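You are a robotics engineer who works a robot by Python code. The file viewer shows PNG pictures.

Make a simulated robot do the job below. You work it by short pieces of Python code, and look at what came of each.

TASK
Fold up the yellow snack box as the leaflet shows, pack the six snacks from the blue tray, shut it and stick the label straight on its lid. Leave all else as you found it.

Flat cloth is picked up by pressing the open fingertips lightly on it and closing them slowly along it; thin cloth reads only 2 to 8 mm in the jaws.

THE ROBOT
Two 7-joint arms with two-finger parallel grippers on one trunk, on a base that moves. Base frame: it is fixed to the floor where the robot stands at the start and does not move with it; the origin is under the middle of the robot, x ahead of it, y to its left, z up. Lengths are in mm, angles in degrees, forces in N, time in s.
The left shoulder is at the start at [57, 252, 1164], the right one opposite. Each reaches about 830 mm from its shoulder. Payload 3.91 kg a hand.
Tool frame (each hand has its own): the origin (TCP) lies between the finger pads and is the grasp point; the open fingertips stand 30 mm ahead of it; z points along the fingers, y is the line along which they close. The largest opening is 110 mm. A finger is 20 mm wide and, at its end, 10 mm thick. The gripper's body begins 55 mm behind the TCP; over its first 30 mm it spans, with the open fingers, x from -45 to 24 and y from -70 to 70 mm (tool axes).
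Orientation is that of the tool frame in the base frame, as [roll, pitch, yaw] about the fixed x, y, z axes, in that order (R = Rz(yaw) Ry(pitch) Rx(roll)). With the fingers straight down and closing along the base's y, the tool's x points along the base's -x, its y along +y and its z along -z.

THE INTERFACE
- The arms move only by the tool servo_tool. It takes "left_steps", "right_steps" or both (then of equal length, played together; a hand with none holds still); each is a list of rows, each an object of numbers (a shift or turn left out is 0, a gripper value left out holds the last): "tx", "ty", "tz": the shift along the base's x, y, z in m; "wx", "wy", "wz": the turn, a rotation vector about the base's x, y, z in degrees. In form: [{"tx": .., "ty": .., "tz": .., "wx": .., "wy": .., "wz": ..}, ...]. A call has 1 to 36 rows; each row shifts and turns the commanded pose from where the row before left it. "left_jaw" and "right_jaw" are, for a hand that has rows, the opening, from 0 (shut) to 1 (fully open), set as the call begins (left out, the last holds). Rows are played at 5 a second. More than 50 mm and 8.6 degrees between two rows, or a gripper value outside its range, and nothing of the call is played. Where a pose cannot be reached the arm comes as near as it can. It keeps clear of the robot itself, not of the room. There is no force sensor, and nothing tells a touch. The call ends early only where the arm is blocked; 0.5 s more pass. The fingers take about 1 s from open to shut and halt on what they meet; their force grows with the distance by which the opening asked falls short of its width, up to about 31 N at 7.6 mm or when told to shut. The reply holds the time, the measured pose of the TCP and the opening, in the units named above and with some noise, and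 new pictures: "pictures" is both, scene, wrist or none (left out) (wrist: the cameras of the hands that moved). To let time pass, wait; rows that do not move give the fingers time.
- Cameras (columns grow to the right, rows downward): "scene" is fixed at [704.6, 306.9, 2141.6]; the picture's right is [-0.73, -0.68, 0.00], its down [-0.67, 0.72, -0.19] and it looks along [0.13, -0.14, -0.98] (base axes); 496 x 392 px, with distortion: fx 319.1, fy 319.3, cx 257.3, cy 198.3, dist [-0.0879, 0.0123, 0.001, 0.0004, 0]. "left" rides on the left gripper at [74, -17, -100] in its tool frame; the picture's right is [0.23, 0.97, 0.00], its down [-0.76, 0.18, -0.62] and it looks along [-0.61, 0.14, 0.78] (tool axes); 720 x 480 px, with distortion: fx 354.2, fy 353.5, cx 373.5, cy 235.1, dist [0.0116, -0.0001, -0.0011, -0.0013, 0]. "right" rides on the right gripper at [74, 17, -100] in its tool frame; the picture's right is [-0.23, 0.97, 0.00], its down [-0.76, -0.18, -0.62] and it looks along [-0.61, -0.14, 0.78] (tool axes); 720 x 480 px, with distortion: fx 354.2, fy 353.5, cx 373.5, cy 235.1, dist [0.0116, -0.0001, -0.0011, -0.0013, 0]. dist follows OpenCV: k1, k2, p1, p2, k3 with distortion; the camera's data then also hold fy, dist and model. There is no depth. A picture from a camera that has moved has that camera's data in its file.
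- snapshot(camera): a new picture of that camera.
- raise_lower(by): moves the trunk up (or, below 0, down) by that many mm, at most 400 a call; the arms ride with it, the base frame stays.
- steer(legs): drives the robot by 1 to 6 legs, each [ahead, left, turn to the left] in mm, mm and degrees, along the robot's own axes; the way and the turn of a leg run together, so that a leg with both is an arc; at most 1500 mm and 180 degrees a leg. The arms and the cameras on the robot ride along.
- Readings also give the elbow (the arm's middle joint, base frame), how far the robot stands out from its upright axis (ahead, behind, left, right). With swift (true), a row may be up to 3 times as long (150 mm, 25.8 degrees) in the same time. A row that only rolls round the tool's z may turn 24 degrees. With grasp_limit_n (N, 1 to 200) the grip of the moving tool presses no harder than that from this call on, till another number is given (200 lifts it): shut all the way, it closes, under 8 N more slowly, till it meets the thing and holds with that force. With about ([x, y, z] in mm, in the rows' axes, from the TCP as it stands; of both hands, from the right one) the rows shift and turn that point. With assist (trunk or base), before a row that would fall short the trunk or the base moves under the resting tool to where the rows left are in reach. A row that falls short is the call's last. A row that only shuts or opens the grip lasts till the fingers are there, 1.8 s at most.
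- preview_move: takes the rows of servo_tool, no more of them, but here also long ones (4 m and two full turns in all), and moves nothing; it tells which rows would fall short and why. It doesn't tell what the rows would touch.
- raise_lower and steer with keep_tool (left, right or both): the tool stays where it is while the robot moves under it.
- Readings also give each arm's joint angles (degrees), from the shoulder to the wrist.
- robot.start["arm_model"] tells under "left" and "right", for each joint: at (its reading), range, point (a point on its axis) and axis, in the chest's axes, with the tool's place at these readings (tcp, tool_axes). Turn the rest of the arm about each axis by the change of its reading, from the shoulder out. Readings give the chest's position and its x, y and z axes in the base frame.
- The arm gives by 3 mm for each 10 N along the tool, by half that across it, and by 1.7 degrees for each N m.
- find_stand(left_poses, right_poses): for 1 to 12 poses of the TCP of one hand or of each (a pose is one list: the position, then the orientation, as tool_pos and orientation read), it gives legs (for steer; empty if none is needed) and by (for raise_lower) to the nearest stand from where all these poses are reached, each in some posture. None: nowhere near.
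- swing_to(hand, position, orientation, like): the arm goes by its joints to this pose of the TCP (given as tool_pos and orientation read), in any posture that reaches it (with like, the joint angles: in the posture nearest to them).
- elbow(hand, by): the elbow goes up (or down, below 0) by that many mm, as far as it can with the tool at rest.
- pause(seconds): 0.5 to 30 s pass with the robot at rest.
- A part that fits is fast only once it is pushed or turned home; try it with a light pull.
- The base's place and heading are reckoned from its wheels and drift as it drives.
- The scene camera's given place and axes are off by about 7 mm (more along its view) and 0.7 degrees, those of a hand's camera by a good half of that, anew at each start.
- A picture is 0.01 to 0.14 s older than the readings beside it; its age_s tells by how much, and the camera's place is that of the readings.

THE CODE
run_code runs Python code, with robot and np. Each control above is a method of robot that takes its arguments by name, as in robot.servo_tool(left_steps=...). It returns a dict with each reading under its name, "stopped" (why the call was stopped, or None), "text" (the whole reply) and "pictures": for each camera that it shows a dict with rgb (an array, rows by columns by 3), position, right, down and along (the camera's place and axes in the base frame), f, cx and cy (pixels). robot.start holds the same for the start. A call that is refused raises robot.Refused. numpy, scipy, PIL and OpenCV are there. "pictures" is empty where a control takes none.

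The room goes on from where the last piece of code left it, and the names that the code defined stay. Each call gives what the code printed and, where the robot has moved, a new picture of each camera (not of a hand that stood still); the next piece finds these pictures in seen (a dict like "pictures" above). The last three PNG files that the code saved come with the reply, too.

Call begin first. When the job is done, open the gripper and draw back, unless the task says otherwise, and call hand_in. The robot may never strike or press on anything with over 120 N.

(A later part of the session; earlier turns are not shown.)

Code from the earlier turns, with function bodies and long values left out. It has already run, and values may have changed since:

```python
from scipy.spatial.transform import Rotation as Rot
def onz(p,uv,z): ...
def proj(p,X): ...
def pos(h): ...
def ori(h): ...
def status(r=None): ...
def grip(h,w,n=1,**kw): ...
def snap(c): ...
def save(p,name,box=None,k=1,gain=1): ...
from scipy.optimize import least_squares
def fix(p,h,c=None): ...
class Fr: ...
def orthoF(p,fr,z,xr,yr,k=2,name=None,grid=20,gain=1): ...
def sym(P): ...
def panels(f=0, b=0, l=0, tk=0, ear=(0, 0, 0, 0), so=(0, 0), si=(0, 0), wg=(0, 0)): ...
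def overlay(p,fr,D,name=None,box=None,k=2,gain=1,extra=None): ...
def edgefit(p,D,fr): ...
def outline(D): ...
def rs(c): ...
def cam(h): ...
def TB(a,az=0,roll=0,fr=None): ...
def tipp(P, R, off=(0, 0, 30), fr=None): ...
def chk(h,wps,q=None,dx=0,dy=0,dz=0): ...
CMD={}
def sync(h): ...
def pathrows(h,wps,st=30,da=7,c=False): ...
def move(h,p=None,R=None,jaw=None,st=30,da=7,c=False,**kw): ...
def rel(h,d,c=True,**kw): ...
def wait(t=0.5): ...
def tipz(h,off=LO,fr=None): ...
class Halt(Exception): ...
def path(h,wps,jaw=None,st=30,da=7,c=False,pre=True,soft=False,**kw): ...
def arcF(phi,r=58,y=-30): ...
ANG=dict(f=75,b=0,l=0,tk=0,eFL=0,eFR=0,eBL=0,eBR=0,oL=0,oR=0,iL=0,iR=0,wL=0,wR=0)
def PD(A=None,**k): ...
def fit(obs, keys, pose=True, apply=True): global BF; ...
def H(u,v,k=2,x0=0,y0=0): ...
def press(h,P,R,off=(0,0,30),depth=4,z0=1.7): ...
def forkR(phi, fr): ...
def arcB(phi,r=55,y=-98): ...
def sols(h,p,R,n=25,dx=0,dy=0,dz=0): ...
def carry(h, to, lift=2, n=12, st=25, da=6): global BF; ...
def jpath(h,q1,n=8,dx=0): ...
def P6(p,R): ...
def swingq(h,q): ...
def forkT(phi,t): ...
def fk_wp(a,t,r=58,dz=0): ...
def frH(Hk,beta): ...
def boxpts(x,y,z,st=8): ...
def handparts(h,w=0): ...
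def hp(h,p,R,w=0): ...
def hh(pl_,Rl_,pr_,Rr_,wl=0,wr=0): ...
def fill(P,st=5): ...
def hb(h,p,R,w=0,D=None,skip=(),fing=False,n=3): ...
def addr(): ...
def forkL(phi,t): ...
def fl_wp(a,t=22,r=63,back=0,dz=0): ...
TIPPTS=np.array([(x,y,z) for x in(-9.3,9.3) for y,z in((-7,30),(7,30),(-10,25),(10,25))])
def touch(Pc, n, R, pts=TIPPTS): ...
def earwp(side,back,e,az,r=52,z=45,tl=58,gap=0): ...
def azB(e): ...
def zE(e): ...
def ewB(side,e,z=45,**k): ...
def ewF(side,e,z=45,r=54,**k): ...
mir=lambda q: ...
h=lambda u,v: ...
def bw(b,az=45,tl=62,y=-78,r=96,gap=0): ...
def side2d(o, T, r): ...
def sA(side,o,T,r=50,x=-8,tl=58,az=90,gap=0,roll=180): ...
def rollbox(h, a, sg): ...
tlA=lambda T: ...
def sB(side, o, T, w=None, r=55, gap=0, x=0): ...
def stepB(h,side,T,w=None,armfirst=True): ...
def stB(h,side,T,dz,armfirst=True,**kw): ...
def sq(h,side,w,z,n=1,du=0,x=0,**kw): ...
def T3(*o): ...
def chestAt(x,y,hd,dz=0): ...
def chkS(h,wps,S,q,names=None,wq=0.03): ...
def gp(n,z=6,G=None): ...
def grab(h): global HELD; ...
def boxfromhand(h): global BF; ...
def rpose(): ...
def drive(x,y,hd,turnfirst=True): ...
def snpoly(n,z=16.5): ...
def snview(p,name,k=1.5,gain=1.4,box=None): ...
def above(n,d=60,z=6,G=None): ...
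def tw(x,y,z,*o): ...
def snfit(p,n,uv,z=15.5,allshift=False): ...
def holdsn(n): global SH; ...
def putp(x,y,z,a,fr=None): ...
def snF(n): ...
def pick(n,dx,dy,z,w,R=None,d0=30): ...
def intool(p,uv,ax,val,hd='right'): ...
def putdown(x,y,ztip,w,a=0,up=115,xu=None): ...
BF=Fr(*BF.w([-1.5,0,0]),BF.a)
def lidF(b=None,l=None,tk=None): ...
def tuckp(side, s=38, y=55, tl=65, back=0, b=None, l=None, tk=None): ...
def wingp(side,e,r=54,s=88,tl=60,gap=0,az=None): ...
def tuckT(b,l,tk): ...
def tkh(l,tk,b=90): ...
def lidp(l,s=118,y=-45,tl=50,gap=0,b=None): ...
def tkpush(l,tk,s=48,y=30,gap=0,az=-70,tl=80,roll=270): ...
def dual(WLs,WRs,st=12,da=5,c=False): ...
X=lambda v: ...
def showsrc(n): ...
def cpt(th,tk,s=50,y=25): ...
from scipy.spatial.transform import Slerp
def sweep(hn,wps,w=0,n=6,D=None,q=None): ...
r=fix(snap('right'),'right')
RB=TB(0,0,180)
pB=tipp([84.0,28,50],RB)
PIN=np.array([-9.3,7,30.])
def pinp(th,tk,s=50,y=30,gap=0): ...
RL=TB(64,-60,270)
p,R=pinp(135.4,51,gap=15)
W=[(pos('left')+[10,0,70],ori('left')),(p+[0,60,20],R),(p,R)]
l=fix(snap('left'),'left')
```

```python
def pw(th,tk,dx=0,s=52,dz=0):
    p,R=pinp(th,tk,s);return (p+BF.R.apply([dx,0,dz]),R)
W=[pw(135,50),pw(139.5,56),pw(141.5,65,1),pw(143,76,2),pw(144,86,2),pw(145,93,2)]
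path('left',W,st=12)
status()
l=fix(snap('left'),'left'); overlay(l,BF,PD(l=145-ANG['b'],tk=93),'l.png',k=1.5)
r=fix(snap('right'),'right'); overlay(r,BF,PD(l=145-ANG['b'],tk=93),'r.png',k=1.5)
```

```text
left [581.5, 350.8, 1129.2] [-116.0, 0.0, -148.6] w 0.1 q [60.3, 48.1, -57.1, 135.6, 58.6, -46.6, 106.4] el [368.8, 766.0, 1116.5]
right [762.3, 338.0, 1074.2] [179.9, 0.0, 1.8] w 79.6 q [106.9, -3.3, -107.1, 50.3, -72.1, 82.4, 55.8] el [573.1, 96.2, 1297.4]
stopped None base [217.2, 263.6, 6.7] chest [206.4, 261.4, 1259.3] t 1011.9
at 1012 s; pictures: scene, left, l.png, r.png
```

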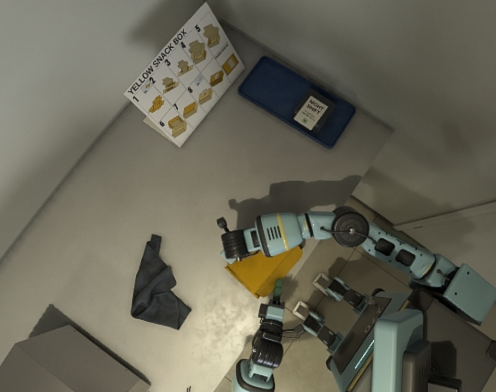

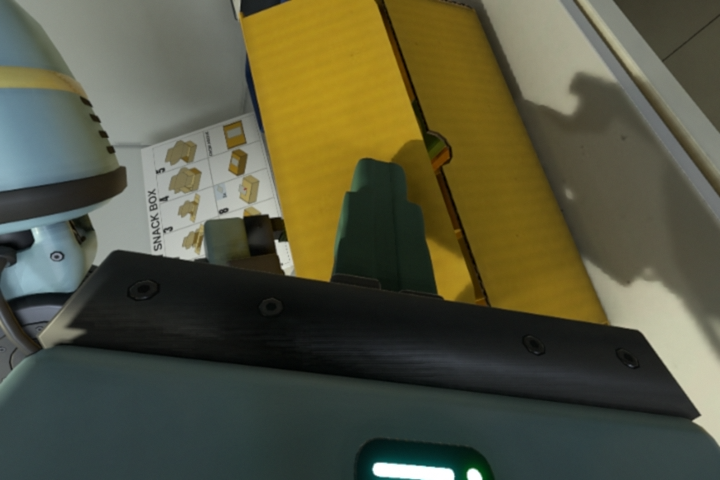

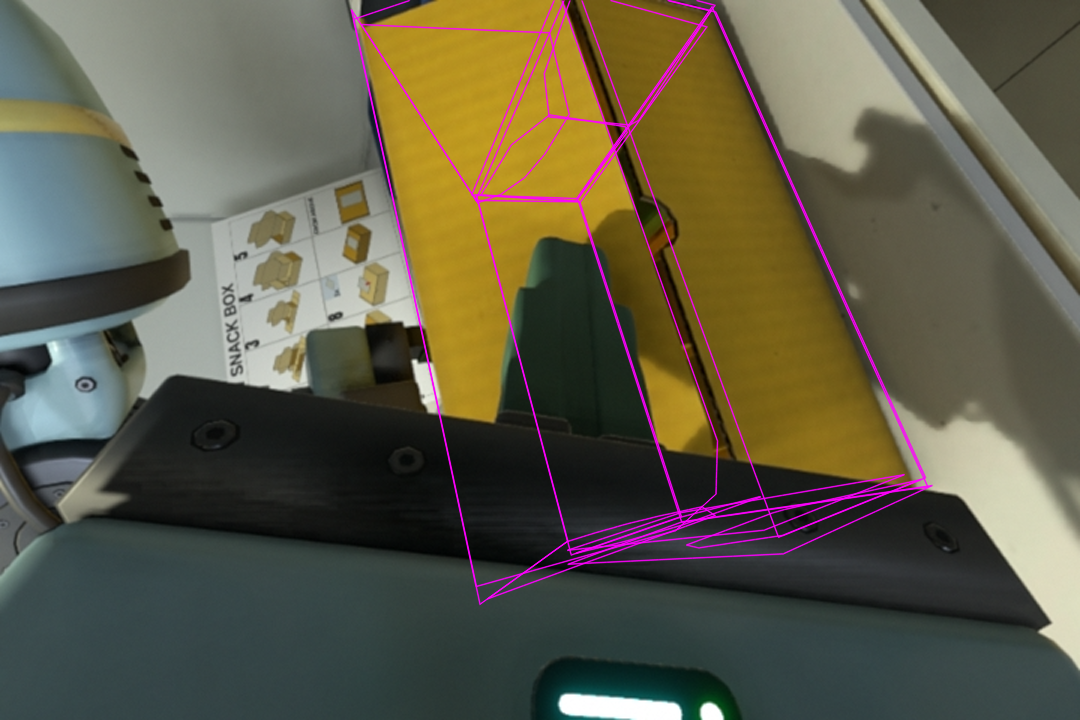

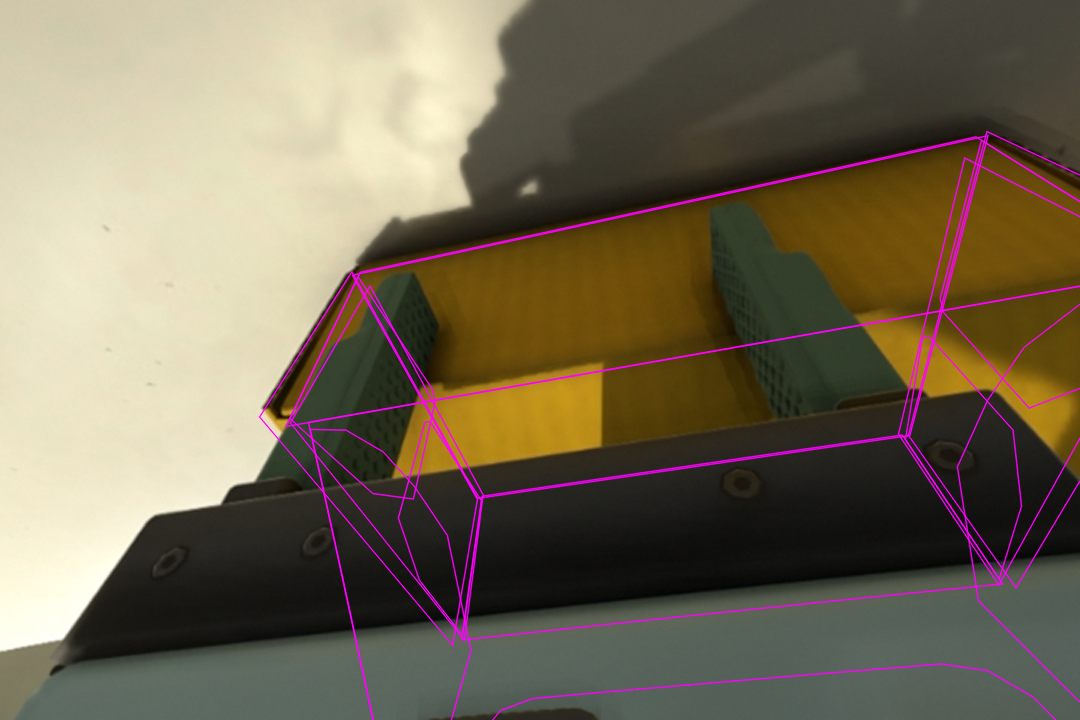

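```python
save(l,'l.png',box=(220,0,640,330),k=3); save(r,'r.png',box=(150,60,720,330),k=2,gain=1.8)
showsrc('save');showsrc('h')
```

```text
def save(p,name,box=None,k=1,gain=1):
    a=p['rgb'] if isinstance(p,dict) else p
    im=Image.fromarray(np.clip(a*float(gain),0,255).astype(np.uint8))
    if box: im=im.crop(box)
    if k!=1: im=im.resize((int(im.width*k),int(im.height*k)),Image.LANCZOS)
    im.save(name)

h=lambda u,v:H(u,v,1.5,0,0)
at 1012 s; pictures: l.png, r.png
```

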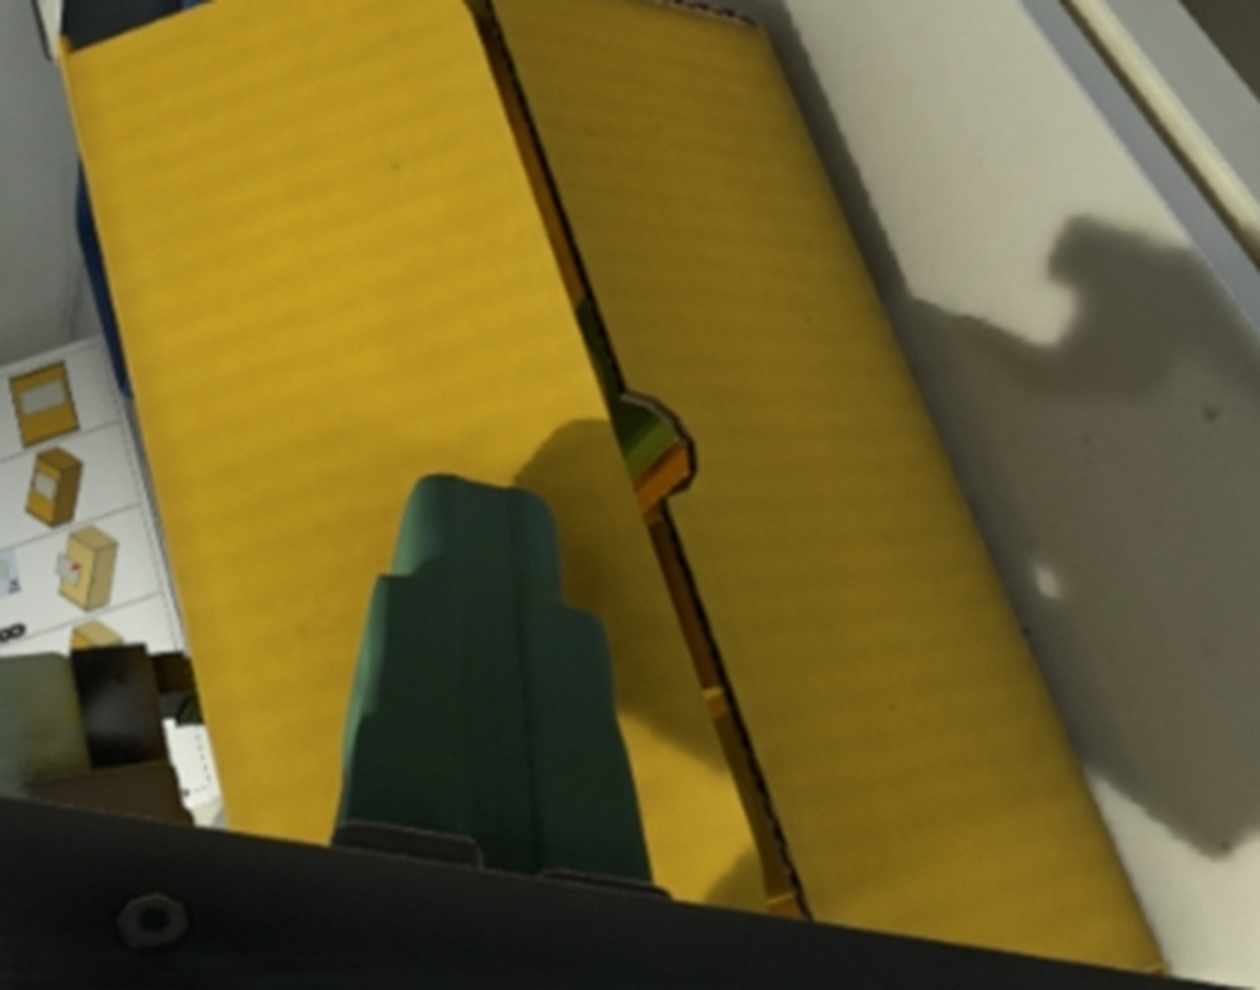

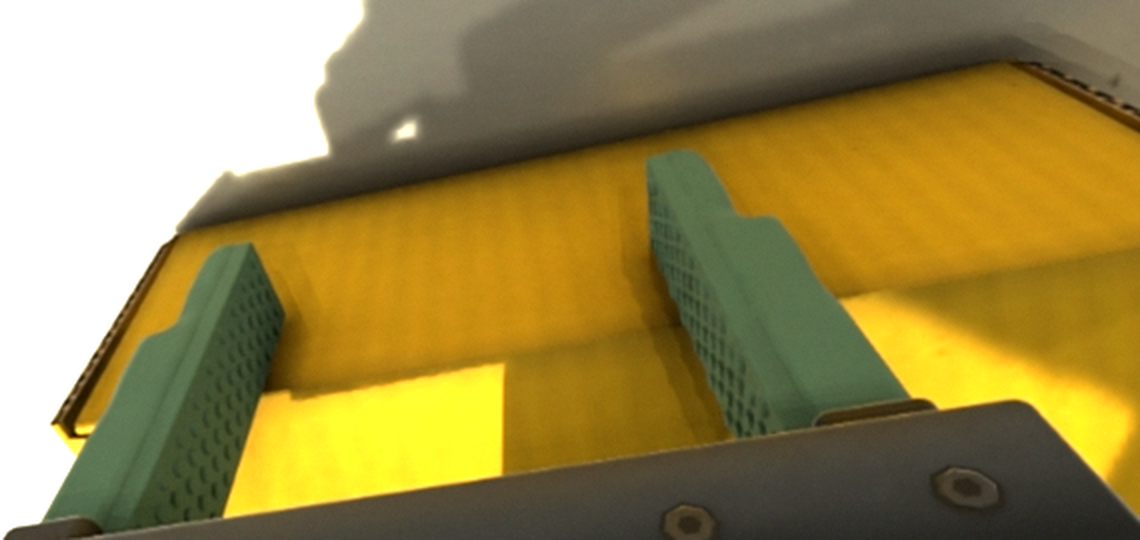

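```python
def fitE(obs,keys,pin=None,apply=True,A0=None,posew=0.02):
    # obs: (pic, fn(D,A)->(Xa,Xb) box pts, uv) ; point-to-projected-line distance
    global BF
    A0=dict(A0 or ANG)
    def un(x):
        A=dict(A0);A.update(zip(keys,x[3:]));return Fr(BF.o[0]+x[0],BF.o[1]+x[1],BF.o[2],BF.a+x[2]),A
    def f(x):
        fr,A=un(x);D=PD(A);res=[]
        for p,n,i,j,off,uv in obs:
            Xa,Xb=fr.w(D[n][i]+off),fr.w(D[n][j]+off)
            d=onz(p,uv,p['position'][2]-100 if True else 0)
            d=np.ravel(d)-p['position'];d/=np.linalg.norm(d)
            if i==j:
                e=(Xa-p['position']);e=e-d*(e@d);res+=list(e)
            else:
                m=np.cross(d,Xb-Xa);m/=np.linalg.norm(m);res.append((Xa-p['position'])@m)
        if pin is not None:
            P1,P2,el,et=lidF(A['b'],A['l'],A['tk']);n=np.array([et[2],0,-et[0]])
            res.append((fr.l(pin)-P2)@n-1.5)
        return np.r_[res,x[:3]*posew,0.002*(x[3:]-[A0[k] for k in keys])]
    o=least_squares(f,np.r_[0,0,0,[A0[k] for k in keys]],loss='soft_l1');fr,A=un(o.x)
    print('shift',o.x[:3].round(1),{k:round(float(A[k]),1) for k in keys},'res',o.fun[:-3-len(keys)].round(1))
    P1,P2,el,et=lidF(A['b'],A['l'],A['tk']);print('P1',P1.round(1),'P2',P2.round(1),'tip',(P2+73*et).round(1), 's',None if pin is None else ((fr.l(pin)-P2)@et).round(1))
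    if apply: BF=fr;ANG.update(A)
g=lambda u,v:H(u,v,3,220,0); g2=lambda u,v:H(u,v,2,150,60)
Z=np.zeros(3);nt=np.array([-1.3,0,0.8])
obs=[(l,'t',0,7,np.array([-0.5,0,1.4]),g(80,140)),(l,'t',0,7,np.array([-0.5,0,1.4]),g(228,820)),
 (l,'t',3,4,nt,g(490,70)),(l,'t',3,4,nt,g(610,415)),(l,'t',3,4,nt,g(745,820)),
 (l,'f',1,2,Z,g(510,60)),(l,'f',1,2,Z,g(620,385)),(l,'f',1,2,Z,g(800,900)),
 (l,'f',0,3,np.array([-1,0,0]),g(775,45)),(l,'f',0,3,np.array([-1,0,0]),g(1160,950)),
 (l,'oR',0,0,Z,g(762,22)),
 (r,'b',0,3,np.array([1,0,0]),g2(190,232)),(r,'b',0,3,np.array([1,0,0]),g2(1000,62)),(r,'oL',3,3,Z,g2(174,235)),(r,'oR',3,3,Z,g2(1020,62)),
 (r,'b',1,2,np.array([1,0,0.5]),g2(300,391)),(r,'b',1,2,np.array([1,0,0.5]),g2(880,290))]
pin=pos('left')+ori('left').apply(PIN)
A0=dict(ANG);A0.update(l=52,tk=93)
fitE(obs,['b','l','tk'],pin,A0=A0)
overlay(l,BF,PD(),'l.png',k=1.5)
```

```text
shift [ 2.8 -0.7 -0.6] {'b': 92.4, 'l': 53.7, 'tk': 89.7} res [ 1.5  1.6 -0.7 -0.4 -1.  -1.5 -2.  -2.1 -0.6 -1.7 -1.2 -0.5 -0.3  2.1  2.2  2.   1.2 -0.3  3.1 -0.7 -1.   0.4  0.1  0.3]
P1 [70.8  0.  76.9] P2 [-48.2   0.  157.1] tip [-89.3   0.   96.8] s 49.4
at 1012 s; pictures: l.png
```

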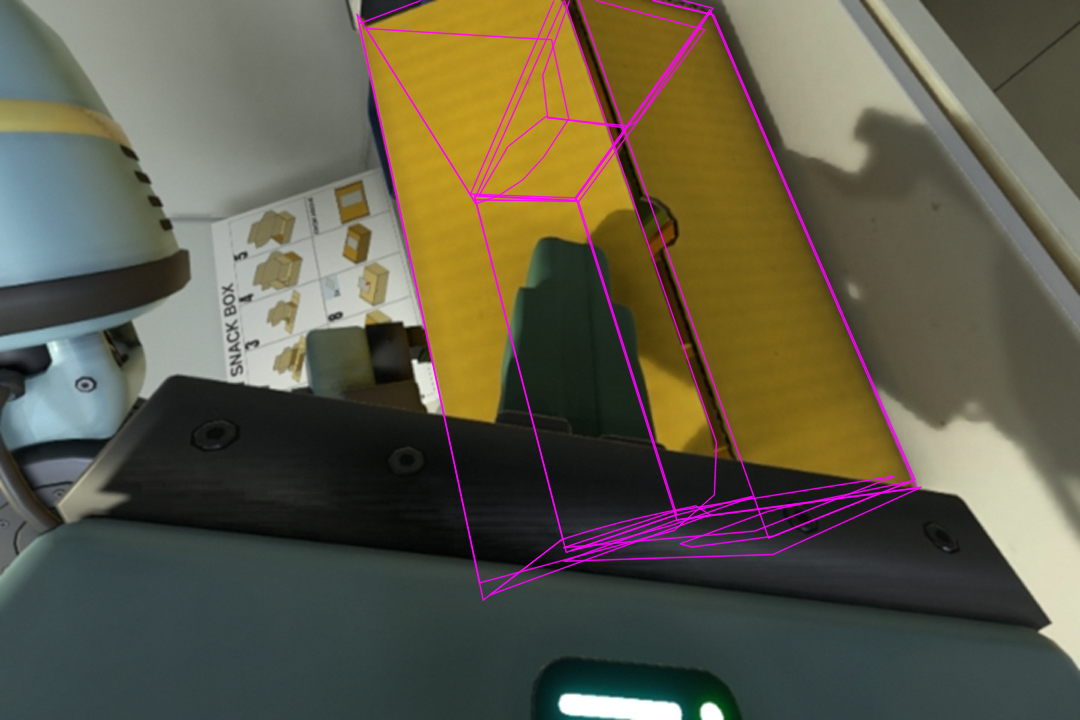

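```python
y0=BF.l(pin)[1];print(y0)
def pw(th,tk,s=49.4,dx=0,dz=0):
    p,R=pinp(th,tk,s,y0);return (p+BF.R.apply([dx,0,dz]),R)
print(pw(146.1,89.7)[0],CMD['left'][0] if isinstance(CMD['left'],tuple) else CMD['left'],pos('left'))
path('left',[pw(146.3,96),pw(146.5,103),pw(146.5,110)],st=8)
l=fix(snap('left'),'left'); r=fix(snap('right'),'right')
overlay(l,BF,PD(l=146.5-ANG['b'],tk=110),'l.png',k=1.5); save(l,'l2.png',box=(220,0,640,330),k=3)
overlay(r,BF,PD(l=146.5-ANG['b'],tk=110),'r.png',k=1.5); status()
```

```text
28.915970639218003
[ 581.7  350.7 1128.9] [ 580.9  351.7 1127.8] [ 581.5  350.8 1129.2]
left [596.3, 352.5, 1119.1] [-116.1, 0.1, -148.2] w 0.1 q [60.0, 47.1, -57.8, 132.3, 59.1, -45.3, 104.0] el [373.8, 760.8, 1117.5]
right [762.5, 338.1, 1074.2] [179.9, 0.0, 1.8] w 79.5 q [106.9, -3.3, -107.2, 50.3, -72.1, 82.4, 55.8] el [573.1, 96.2, 1297.4]
stopped None base [217.2, 263.6, 6.7] chest [206.5, 261.4, 1259.3] t 1012.8
at 1013 s; pictures: scene, left, l.png, l2.png, r.png
```

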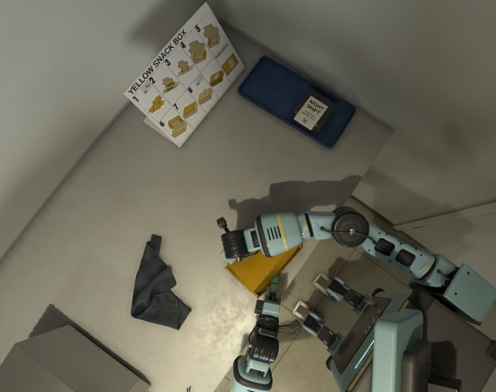

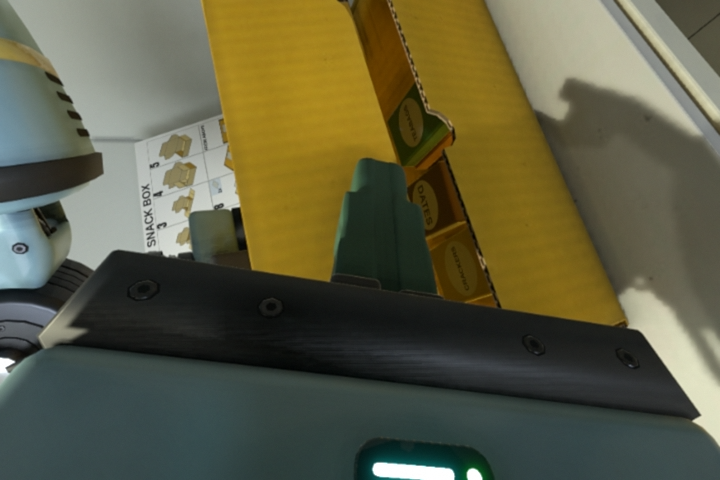

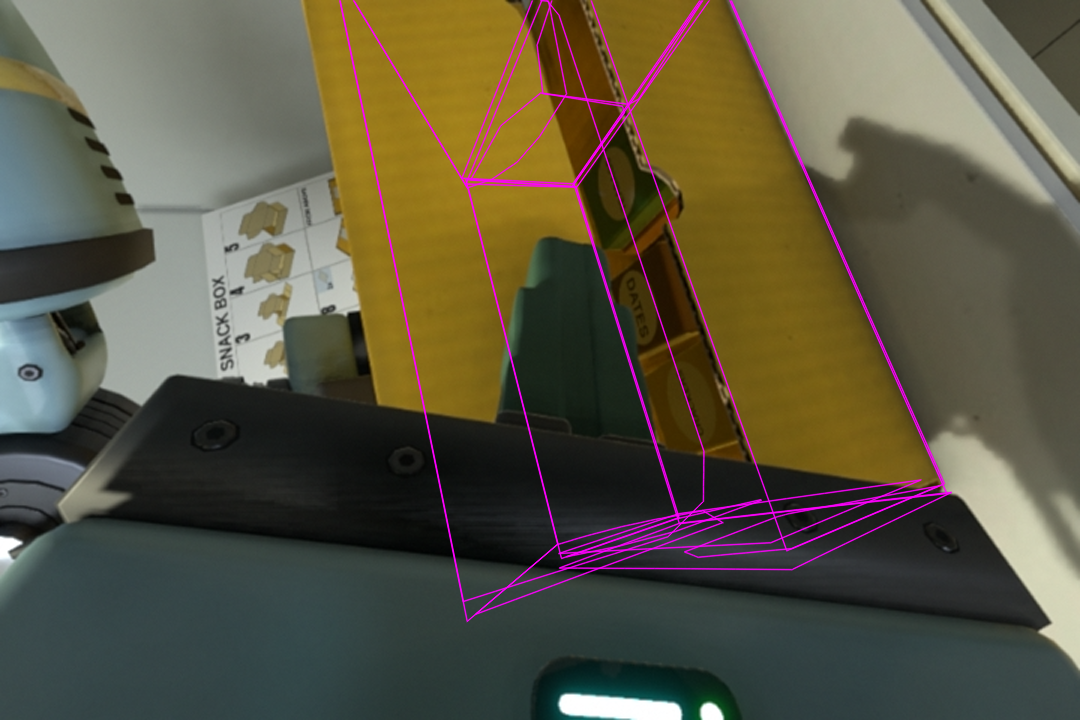

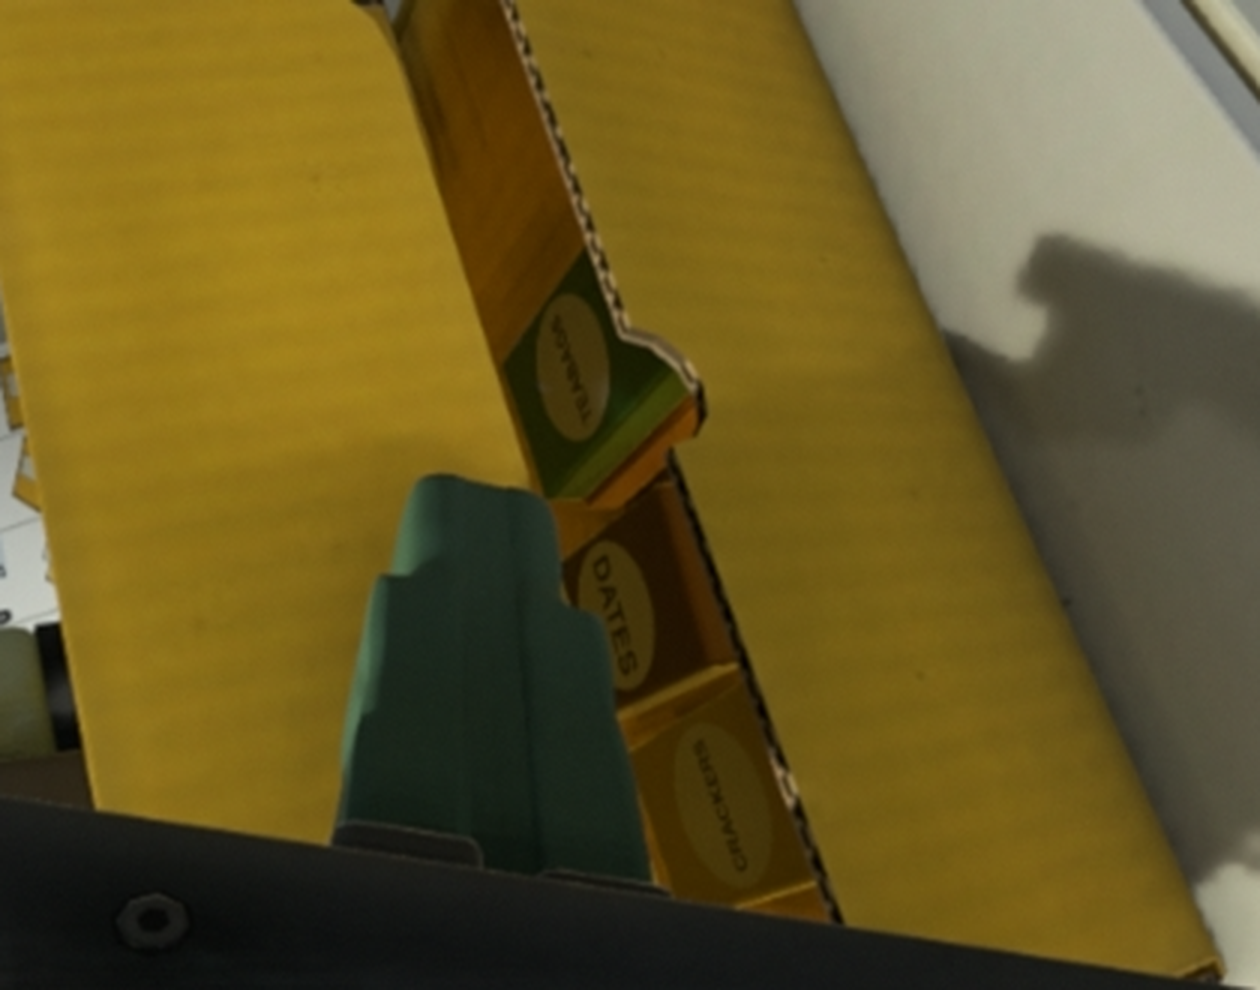

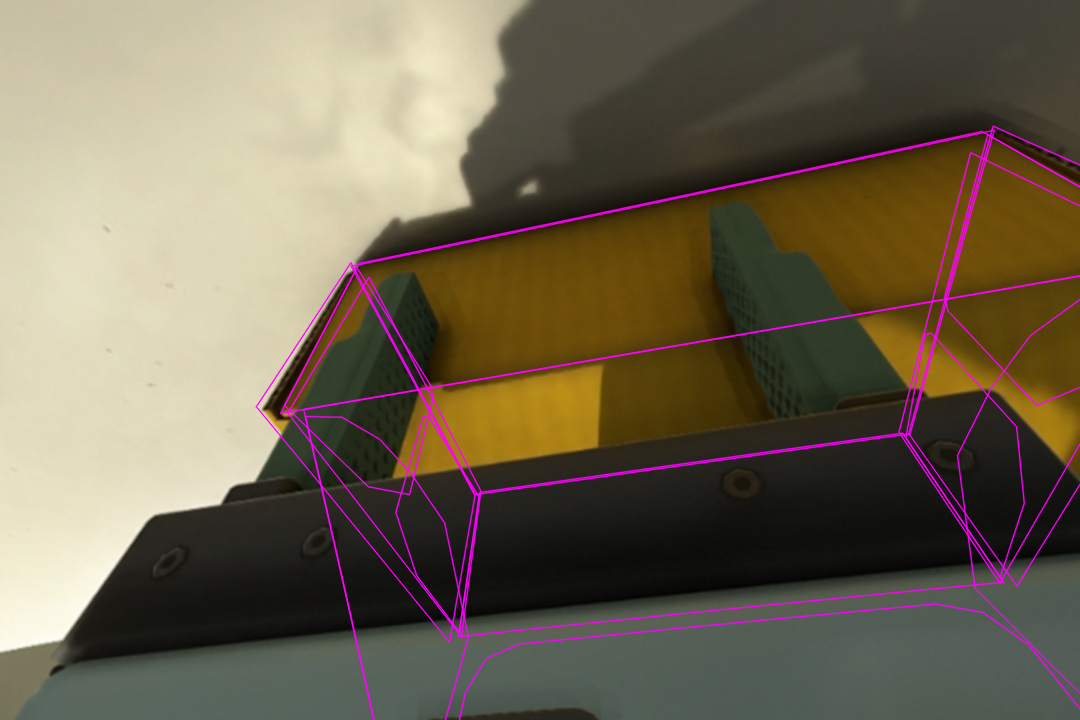

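```python
obs=[(l,'t',0,7,np.array([-0.5,0,1.4]),g(2,300)),(l,'t',0,7,np.array([-0.5,0,1.4]),g(94,800)),
 (l,'t',3,4,nt,g(420,115)),(l,'t',3,4,nt,g(503,380)),(l,'t',3,4,nt,g(648,855)),
 (l,'f',0,3,np.array([-1,0,0]),g(800,10)),(l,'f',0,3,np.array([-1,0,0]),g(1218,955))]
pin=pos('left')+ori('left').apply(PIN)
A0=dict(ANG);A0.update(l=50,tk=106)
fitE(obs,['l','tk'],pin,A0=A0,posew=5)
overlay(l,BF,PD(),'l.png',k=1.5)
```

```text
shift [0.1 0.  0. ] {'l': 49.2, 'tk': 110.8} res [ 1.2  1.2 -0.5 -0.5 -1.  -1.9 -1.4  0.7]
P1 [70.8  0.  76.9] P2 [-41.6   0.  166.2] tip [-63.7   0.   96.6] s 62.6
at 1013 s; pictures: l.png
```

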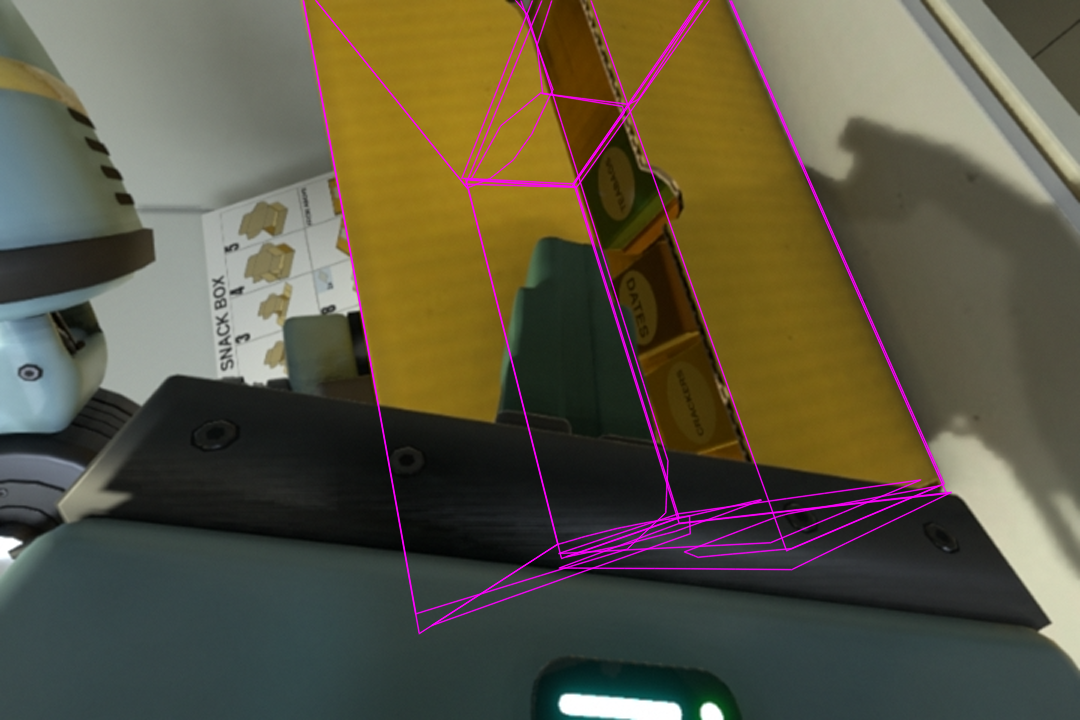

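```python
off=CMD['left'][0]-pw(141.6,110.8,62.6)[0];print(off)
W=[pw(145,110,62.6),pw(149,109,62.6),pw(152.5,108,62.6)]
for p,R in W: print(BF.l(p+R.apply(PIN)).round(1))
path('left',[(p+[-0.5,0.5,-1],R) for p,R in W],st=12)
l=fix(snap('left'),'left'); r=fix(snap('right'),'right')
overlay(l,BF,PD(l=152.5-ANG['b'],tk=108),'l.png',k=1.5); save(l,'l2.png',box=(220,0,640,330),k=3)
status()
```

```text
[0.1 0.  1.6]
[-64.4  28.9  99.2]
[-66.7  28.9  89.9]
[-68.3  28.9  81.7]
left [591.5, 350.6, 1092.8] [-116.1, 0.1, -148.2] w 0.1 q [55.9, 47.3, -59.0, 132.2, 55.1, -42.9, 103.3] el [359.4, 762.4, 1102.9]
right [762.4, 338.0, 1074.3] [179.9, 0.0, 1.8] w 79.5 q [106.9, -3.3, -107.1, 50.4, -72.1, 82.4, 55.8] el [573.1, 96.2, 1297.4]
stopped None base [217.2, 263.6, 6.7] chest [206.6, 261.4, 1259.3] t 1013.9
at 1014 s; pictures: scene, left, l.png, l2.png
```

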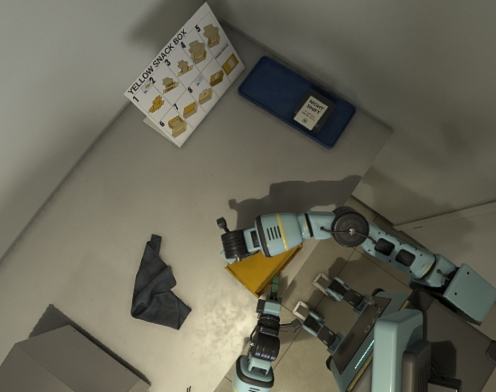

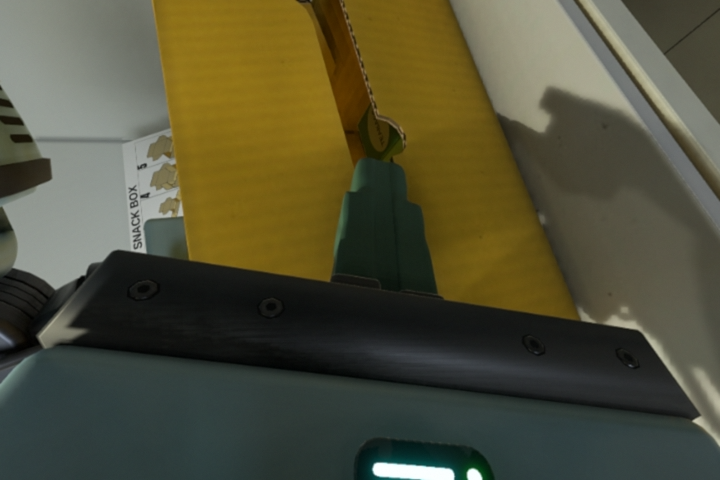

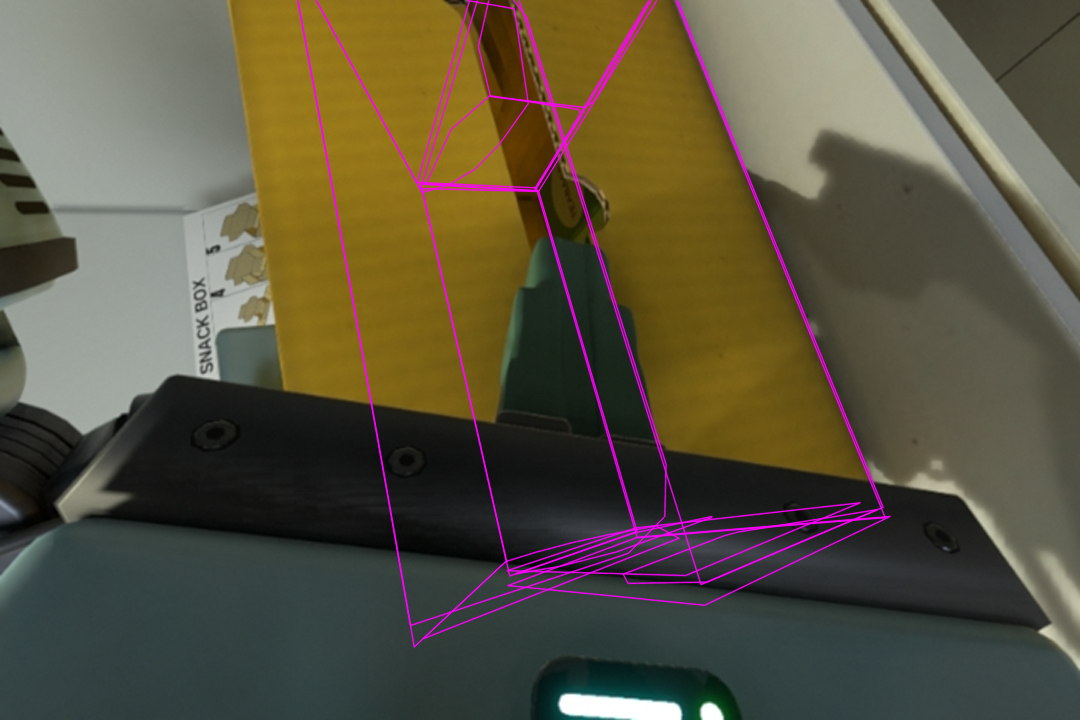

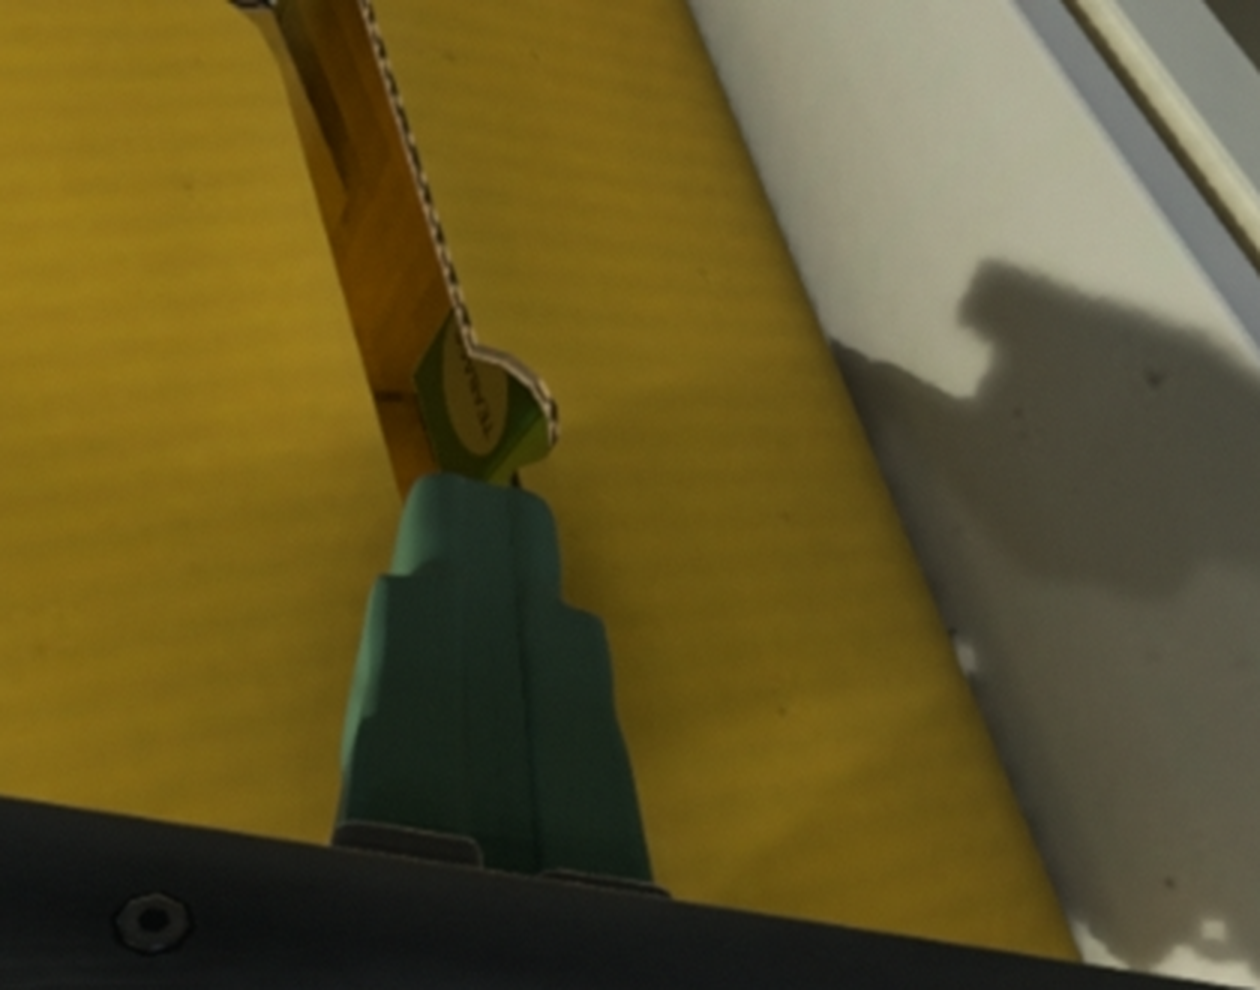

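```python
obs=[(l,'t',0,7,np.array([-0.5,0,1.4]),h(230,5)),(l,'t',0,7,np.array([-0.5,0,1.4]),h(283,385)),
 (l,'t',3,4,nt,g(300,130)),(l,'t',3,4,nt,g(400,490)),
 (l,'f',0,3,np.array([-1,0,0]),g(692,10)),(l,'f',0,3,np.array([-1,0,0]),g(1078,950))]
A0=dict(ANG);A0.update(l=50,tk=107)
fitE(obs,['l','tk'],None,A0=A0,posew=5)
print(BF.l(pos('left')+ori('left').apply(TIPPTS[:4])).round(1) if False else [BF.l(pos('left')+ori('left').apply(t)).round(1) for t in TIPPTS[:4]])
print('right tip',BF.l(pos('right')+ori('right').apply([0,0,30])))
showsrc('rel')
rel('right',[0,0,-22],c=False,st=8)
l=fix(snap('left'),'left'); r=fix(snap('right'),'right')
overlay(l,BF,PD(),'l.png',k=1.5);status()
```

```text
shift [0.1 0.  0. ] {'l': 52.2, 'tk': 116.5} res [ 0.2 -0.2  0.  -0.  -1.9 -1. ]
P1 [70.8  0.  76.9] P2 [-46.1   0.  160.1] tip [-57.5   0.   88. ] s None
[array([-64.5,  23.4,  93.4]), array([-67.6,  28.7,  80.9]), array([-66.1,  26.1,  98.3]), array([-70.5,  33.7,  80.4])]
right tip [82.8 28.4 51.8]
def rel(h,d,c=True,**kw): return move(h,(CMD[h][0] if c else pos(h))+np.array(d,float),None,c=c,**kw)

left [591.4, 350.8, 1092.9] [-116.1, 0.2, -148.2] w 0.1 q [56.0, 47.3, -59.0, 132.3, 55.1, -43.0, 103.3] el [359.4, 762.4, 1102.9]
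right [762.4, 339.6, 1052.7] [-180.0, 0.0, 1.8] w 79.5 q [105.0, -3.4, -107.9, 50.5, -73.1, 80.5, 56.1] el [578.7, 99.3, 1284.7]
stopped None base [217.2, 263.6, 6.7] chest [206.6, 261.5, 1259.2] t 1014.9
at 1015 s; pictures: scene, right, l.png
```

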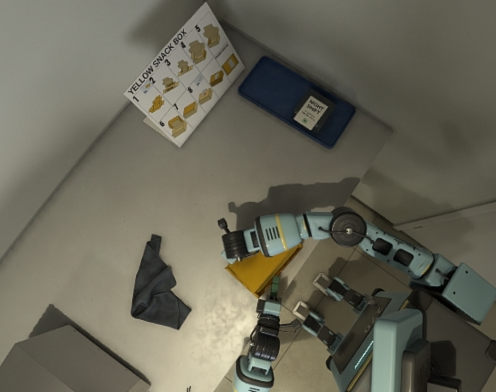

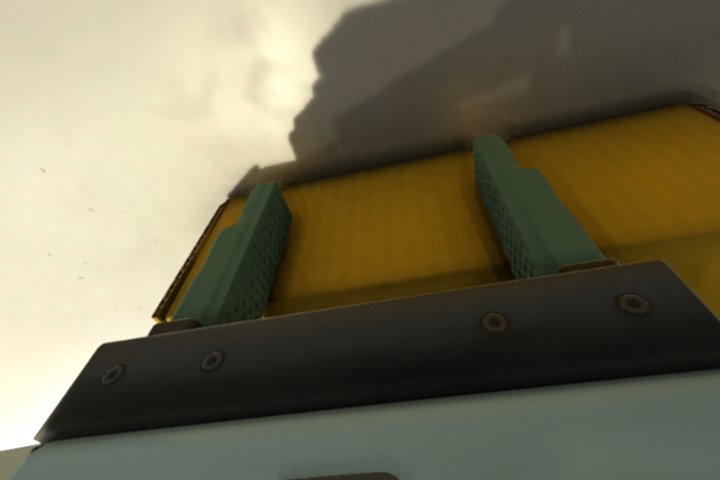

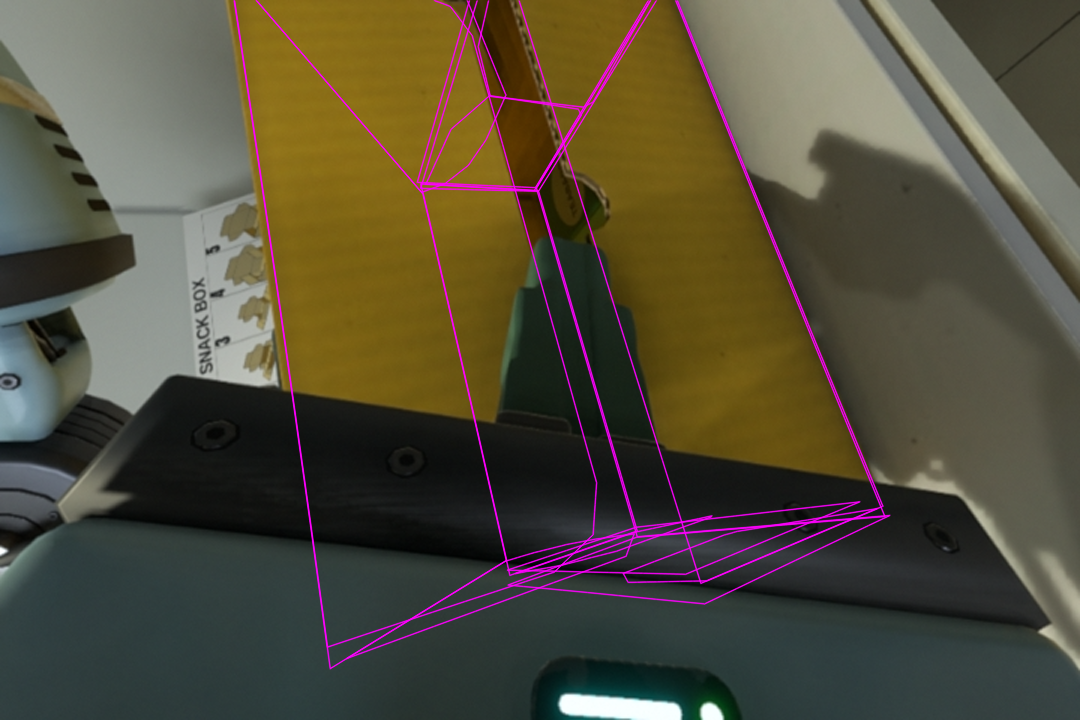

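```python
def crease_th(p):
    # lid angle from the yellow silhouette at row 100
    a=p['rgb'].astype(int)[95:105].mean(0);m=(a[:,0]-a[:,2]>45)&(a[:,0]>80)
    u=np.nonzero(np.convolve(m,np.ones(25),'same')>=25)[0][0]-12
    best=None
    for th in np.arange(130,182,0.25):
        P1,P2,el,et=lidF(None,th-ANG['b'],105)
        uv=proj(p,BF.w(np.array([[P2[0]-0.5,y,P2[2]+1.4] for y in np.linspace(-100,100,41)])))
        o=np.argsort(uv[:,1]);e=abs(np.interp(100,uv[o,1],uv[o,0])-u)
        if best is None or e<best[0]: best=(e,th)
    return best[1]
print(crease_th(l))
for i in range(4):
    rel('right',[0,0,-5],c=True,st=5)
    l=fix(snap('left'),'left');th=crease_th(l)
    print(BF.l(pos('right')+ori('right').apply([0,0,30])).round(1),th)
    if th>148: break
save(l,'l.png',k=1.5)
```

```text
144.25
[83.6 30.1 25.5] 144.25
[83.4 29.6 19.2] 144.5
[83.8 30.1 13.3] 144.25
[83.9 28.9 12. ] 144.75
at 1017 s; pictures: scene, right, l.png
```

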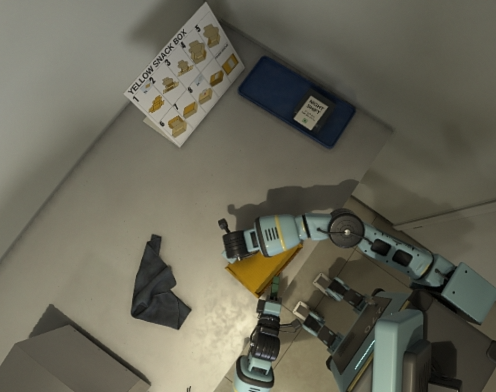

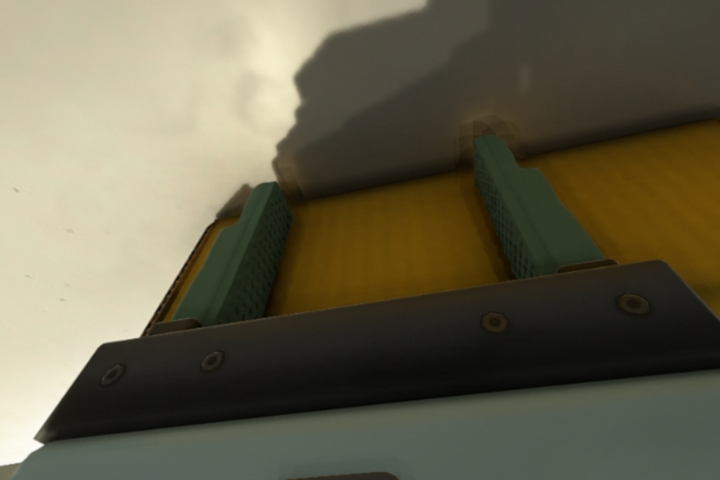

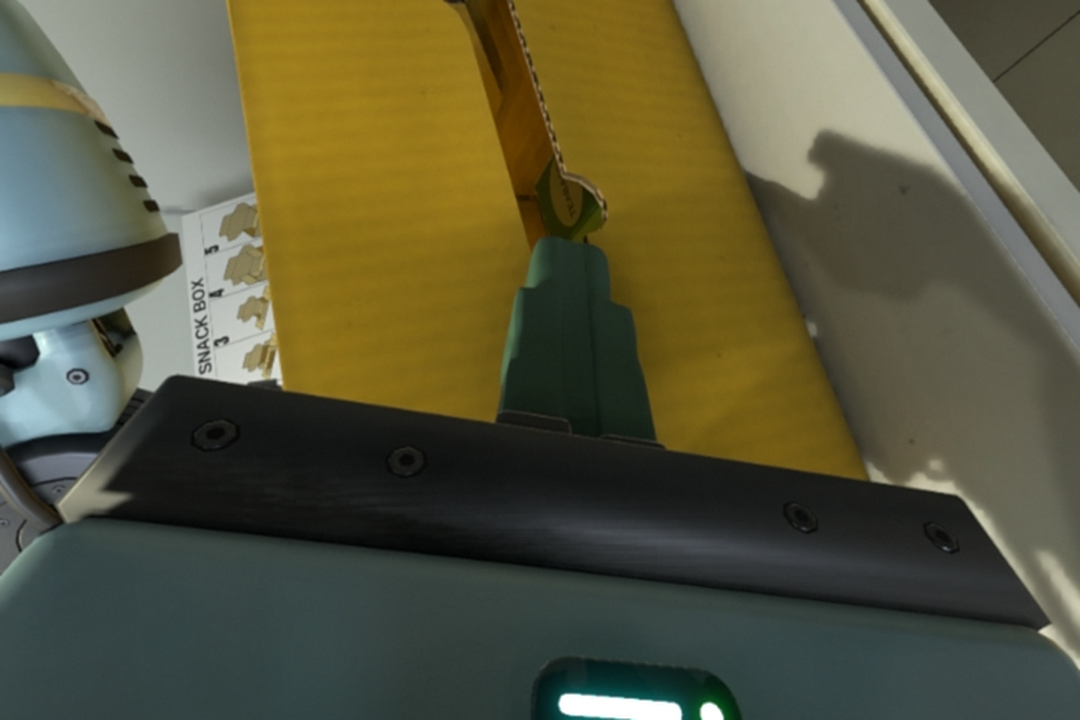

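```python
pc,Rc=CMD['right'][0].copy(),CMD['right'][1]
piv_t=np.array([-10,0,-35.]);piv=pc+Rc.apply(piv_t);print(BF.l(piv))
def bs(a,slide=0):
    R=BF.R*Rot.from_euler('y',-a,degrees=True)*BF.R.inv()*Rc
    return piv-R.apply(piv_t-[0,0,slide]),R
print(bs(10)[1].apply([0,0,1]))
chk('right',[bs(10),bs(20),bs(30)])
for a in [4,8,12,16]:
    move('right',*bs(a),c=True,da=3)
    l=fix(snap('left'),'left');th=crease_th(l)
    print(a,BF.l(pos('right')+ori('right').apply(piv_t)).round(1),th)
    if th>147: break
save(l,'l.png',k=1.5)
```

```text
[72.8 28.4 74.8]
[ 0.2  0.  -1. ]
r [ 100.    1. -100.   61.  -93.   78.   66.] err 0.0 0.0 elbow [ 583.   72. 1262.] wrist [ 735.  338. 1222.]
r [ 100.    4. -100.   70. -104.   75.   74.] err 0.0 0.0 elbow [ 585.   58. 1262.] wrist [ 709.  337. 1216.]
r [ 101.    5. -102.   76. -115.   73.   83.] err 0.0 0.0 elbow [ 586.   50. 1264.] wrist [ 684.  337. 1207.]
4 [74.4 29.7 78. ] 145.5
8 [73.7 30.4 75.5] 152.5
at 1019 s; pictures: scene, right, l.png
```

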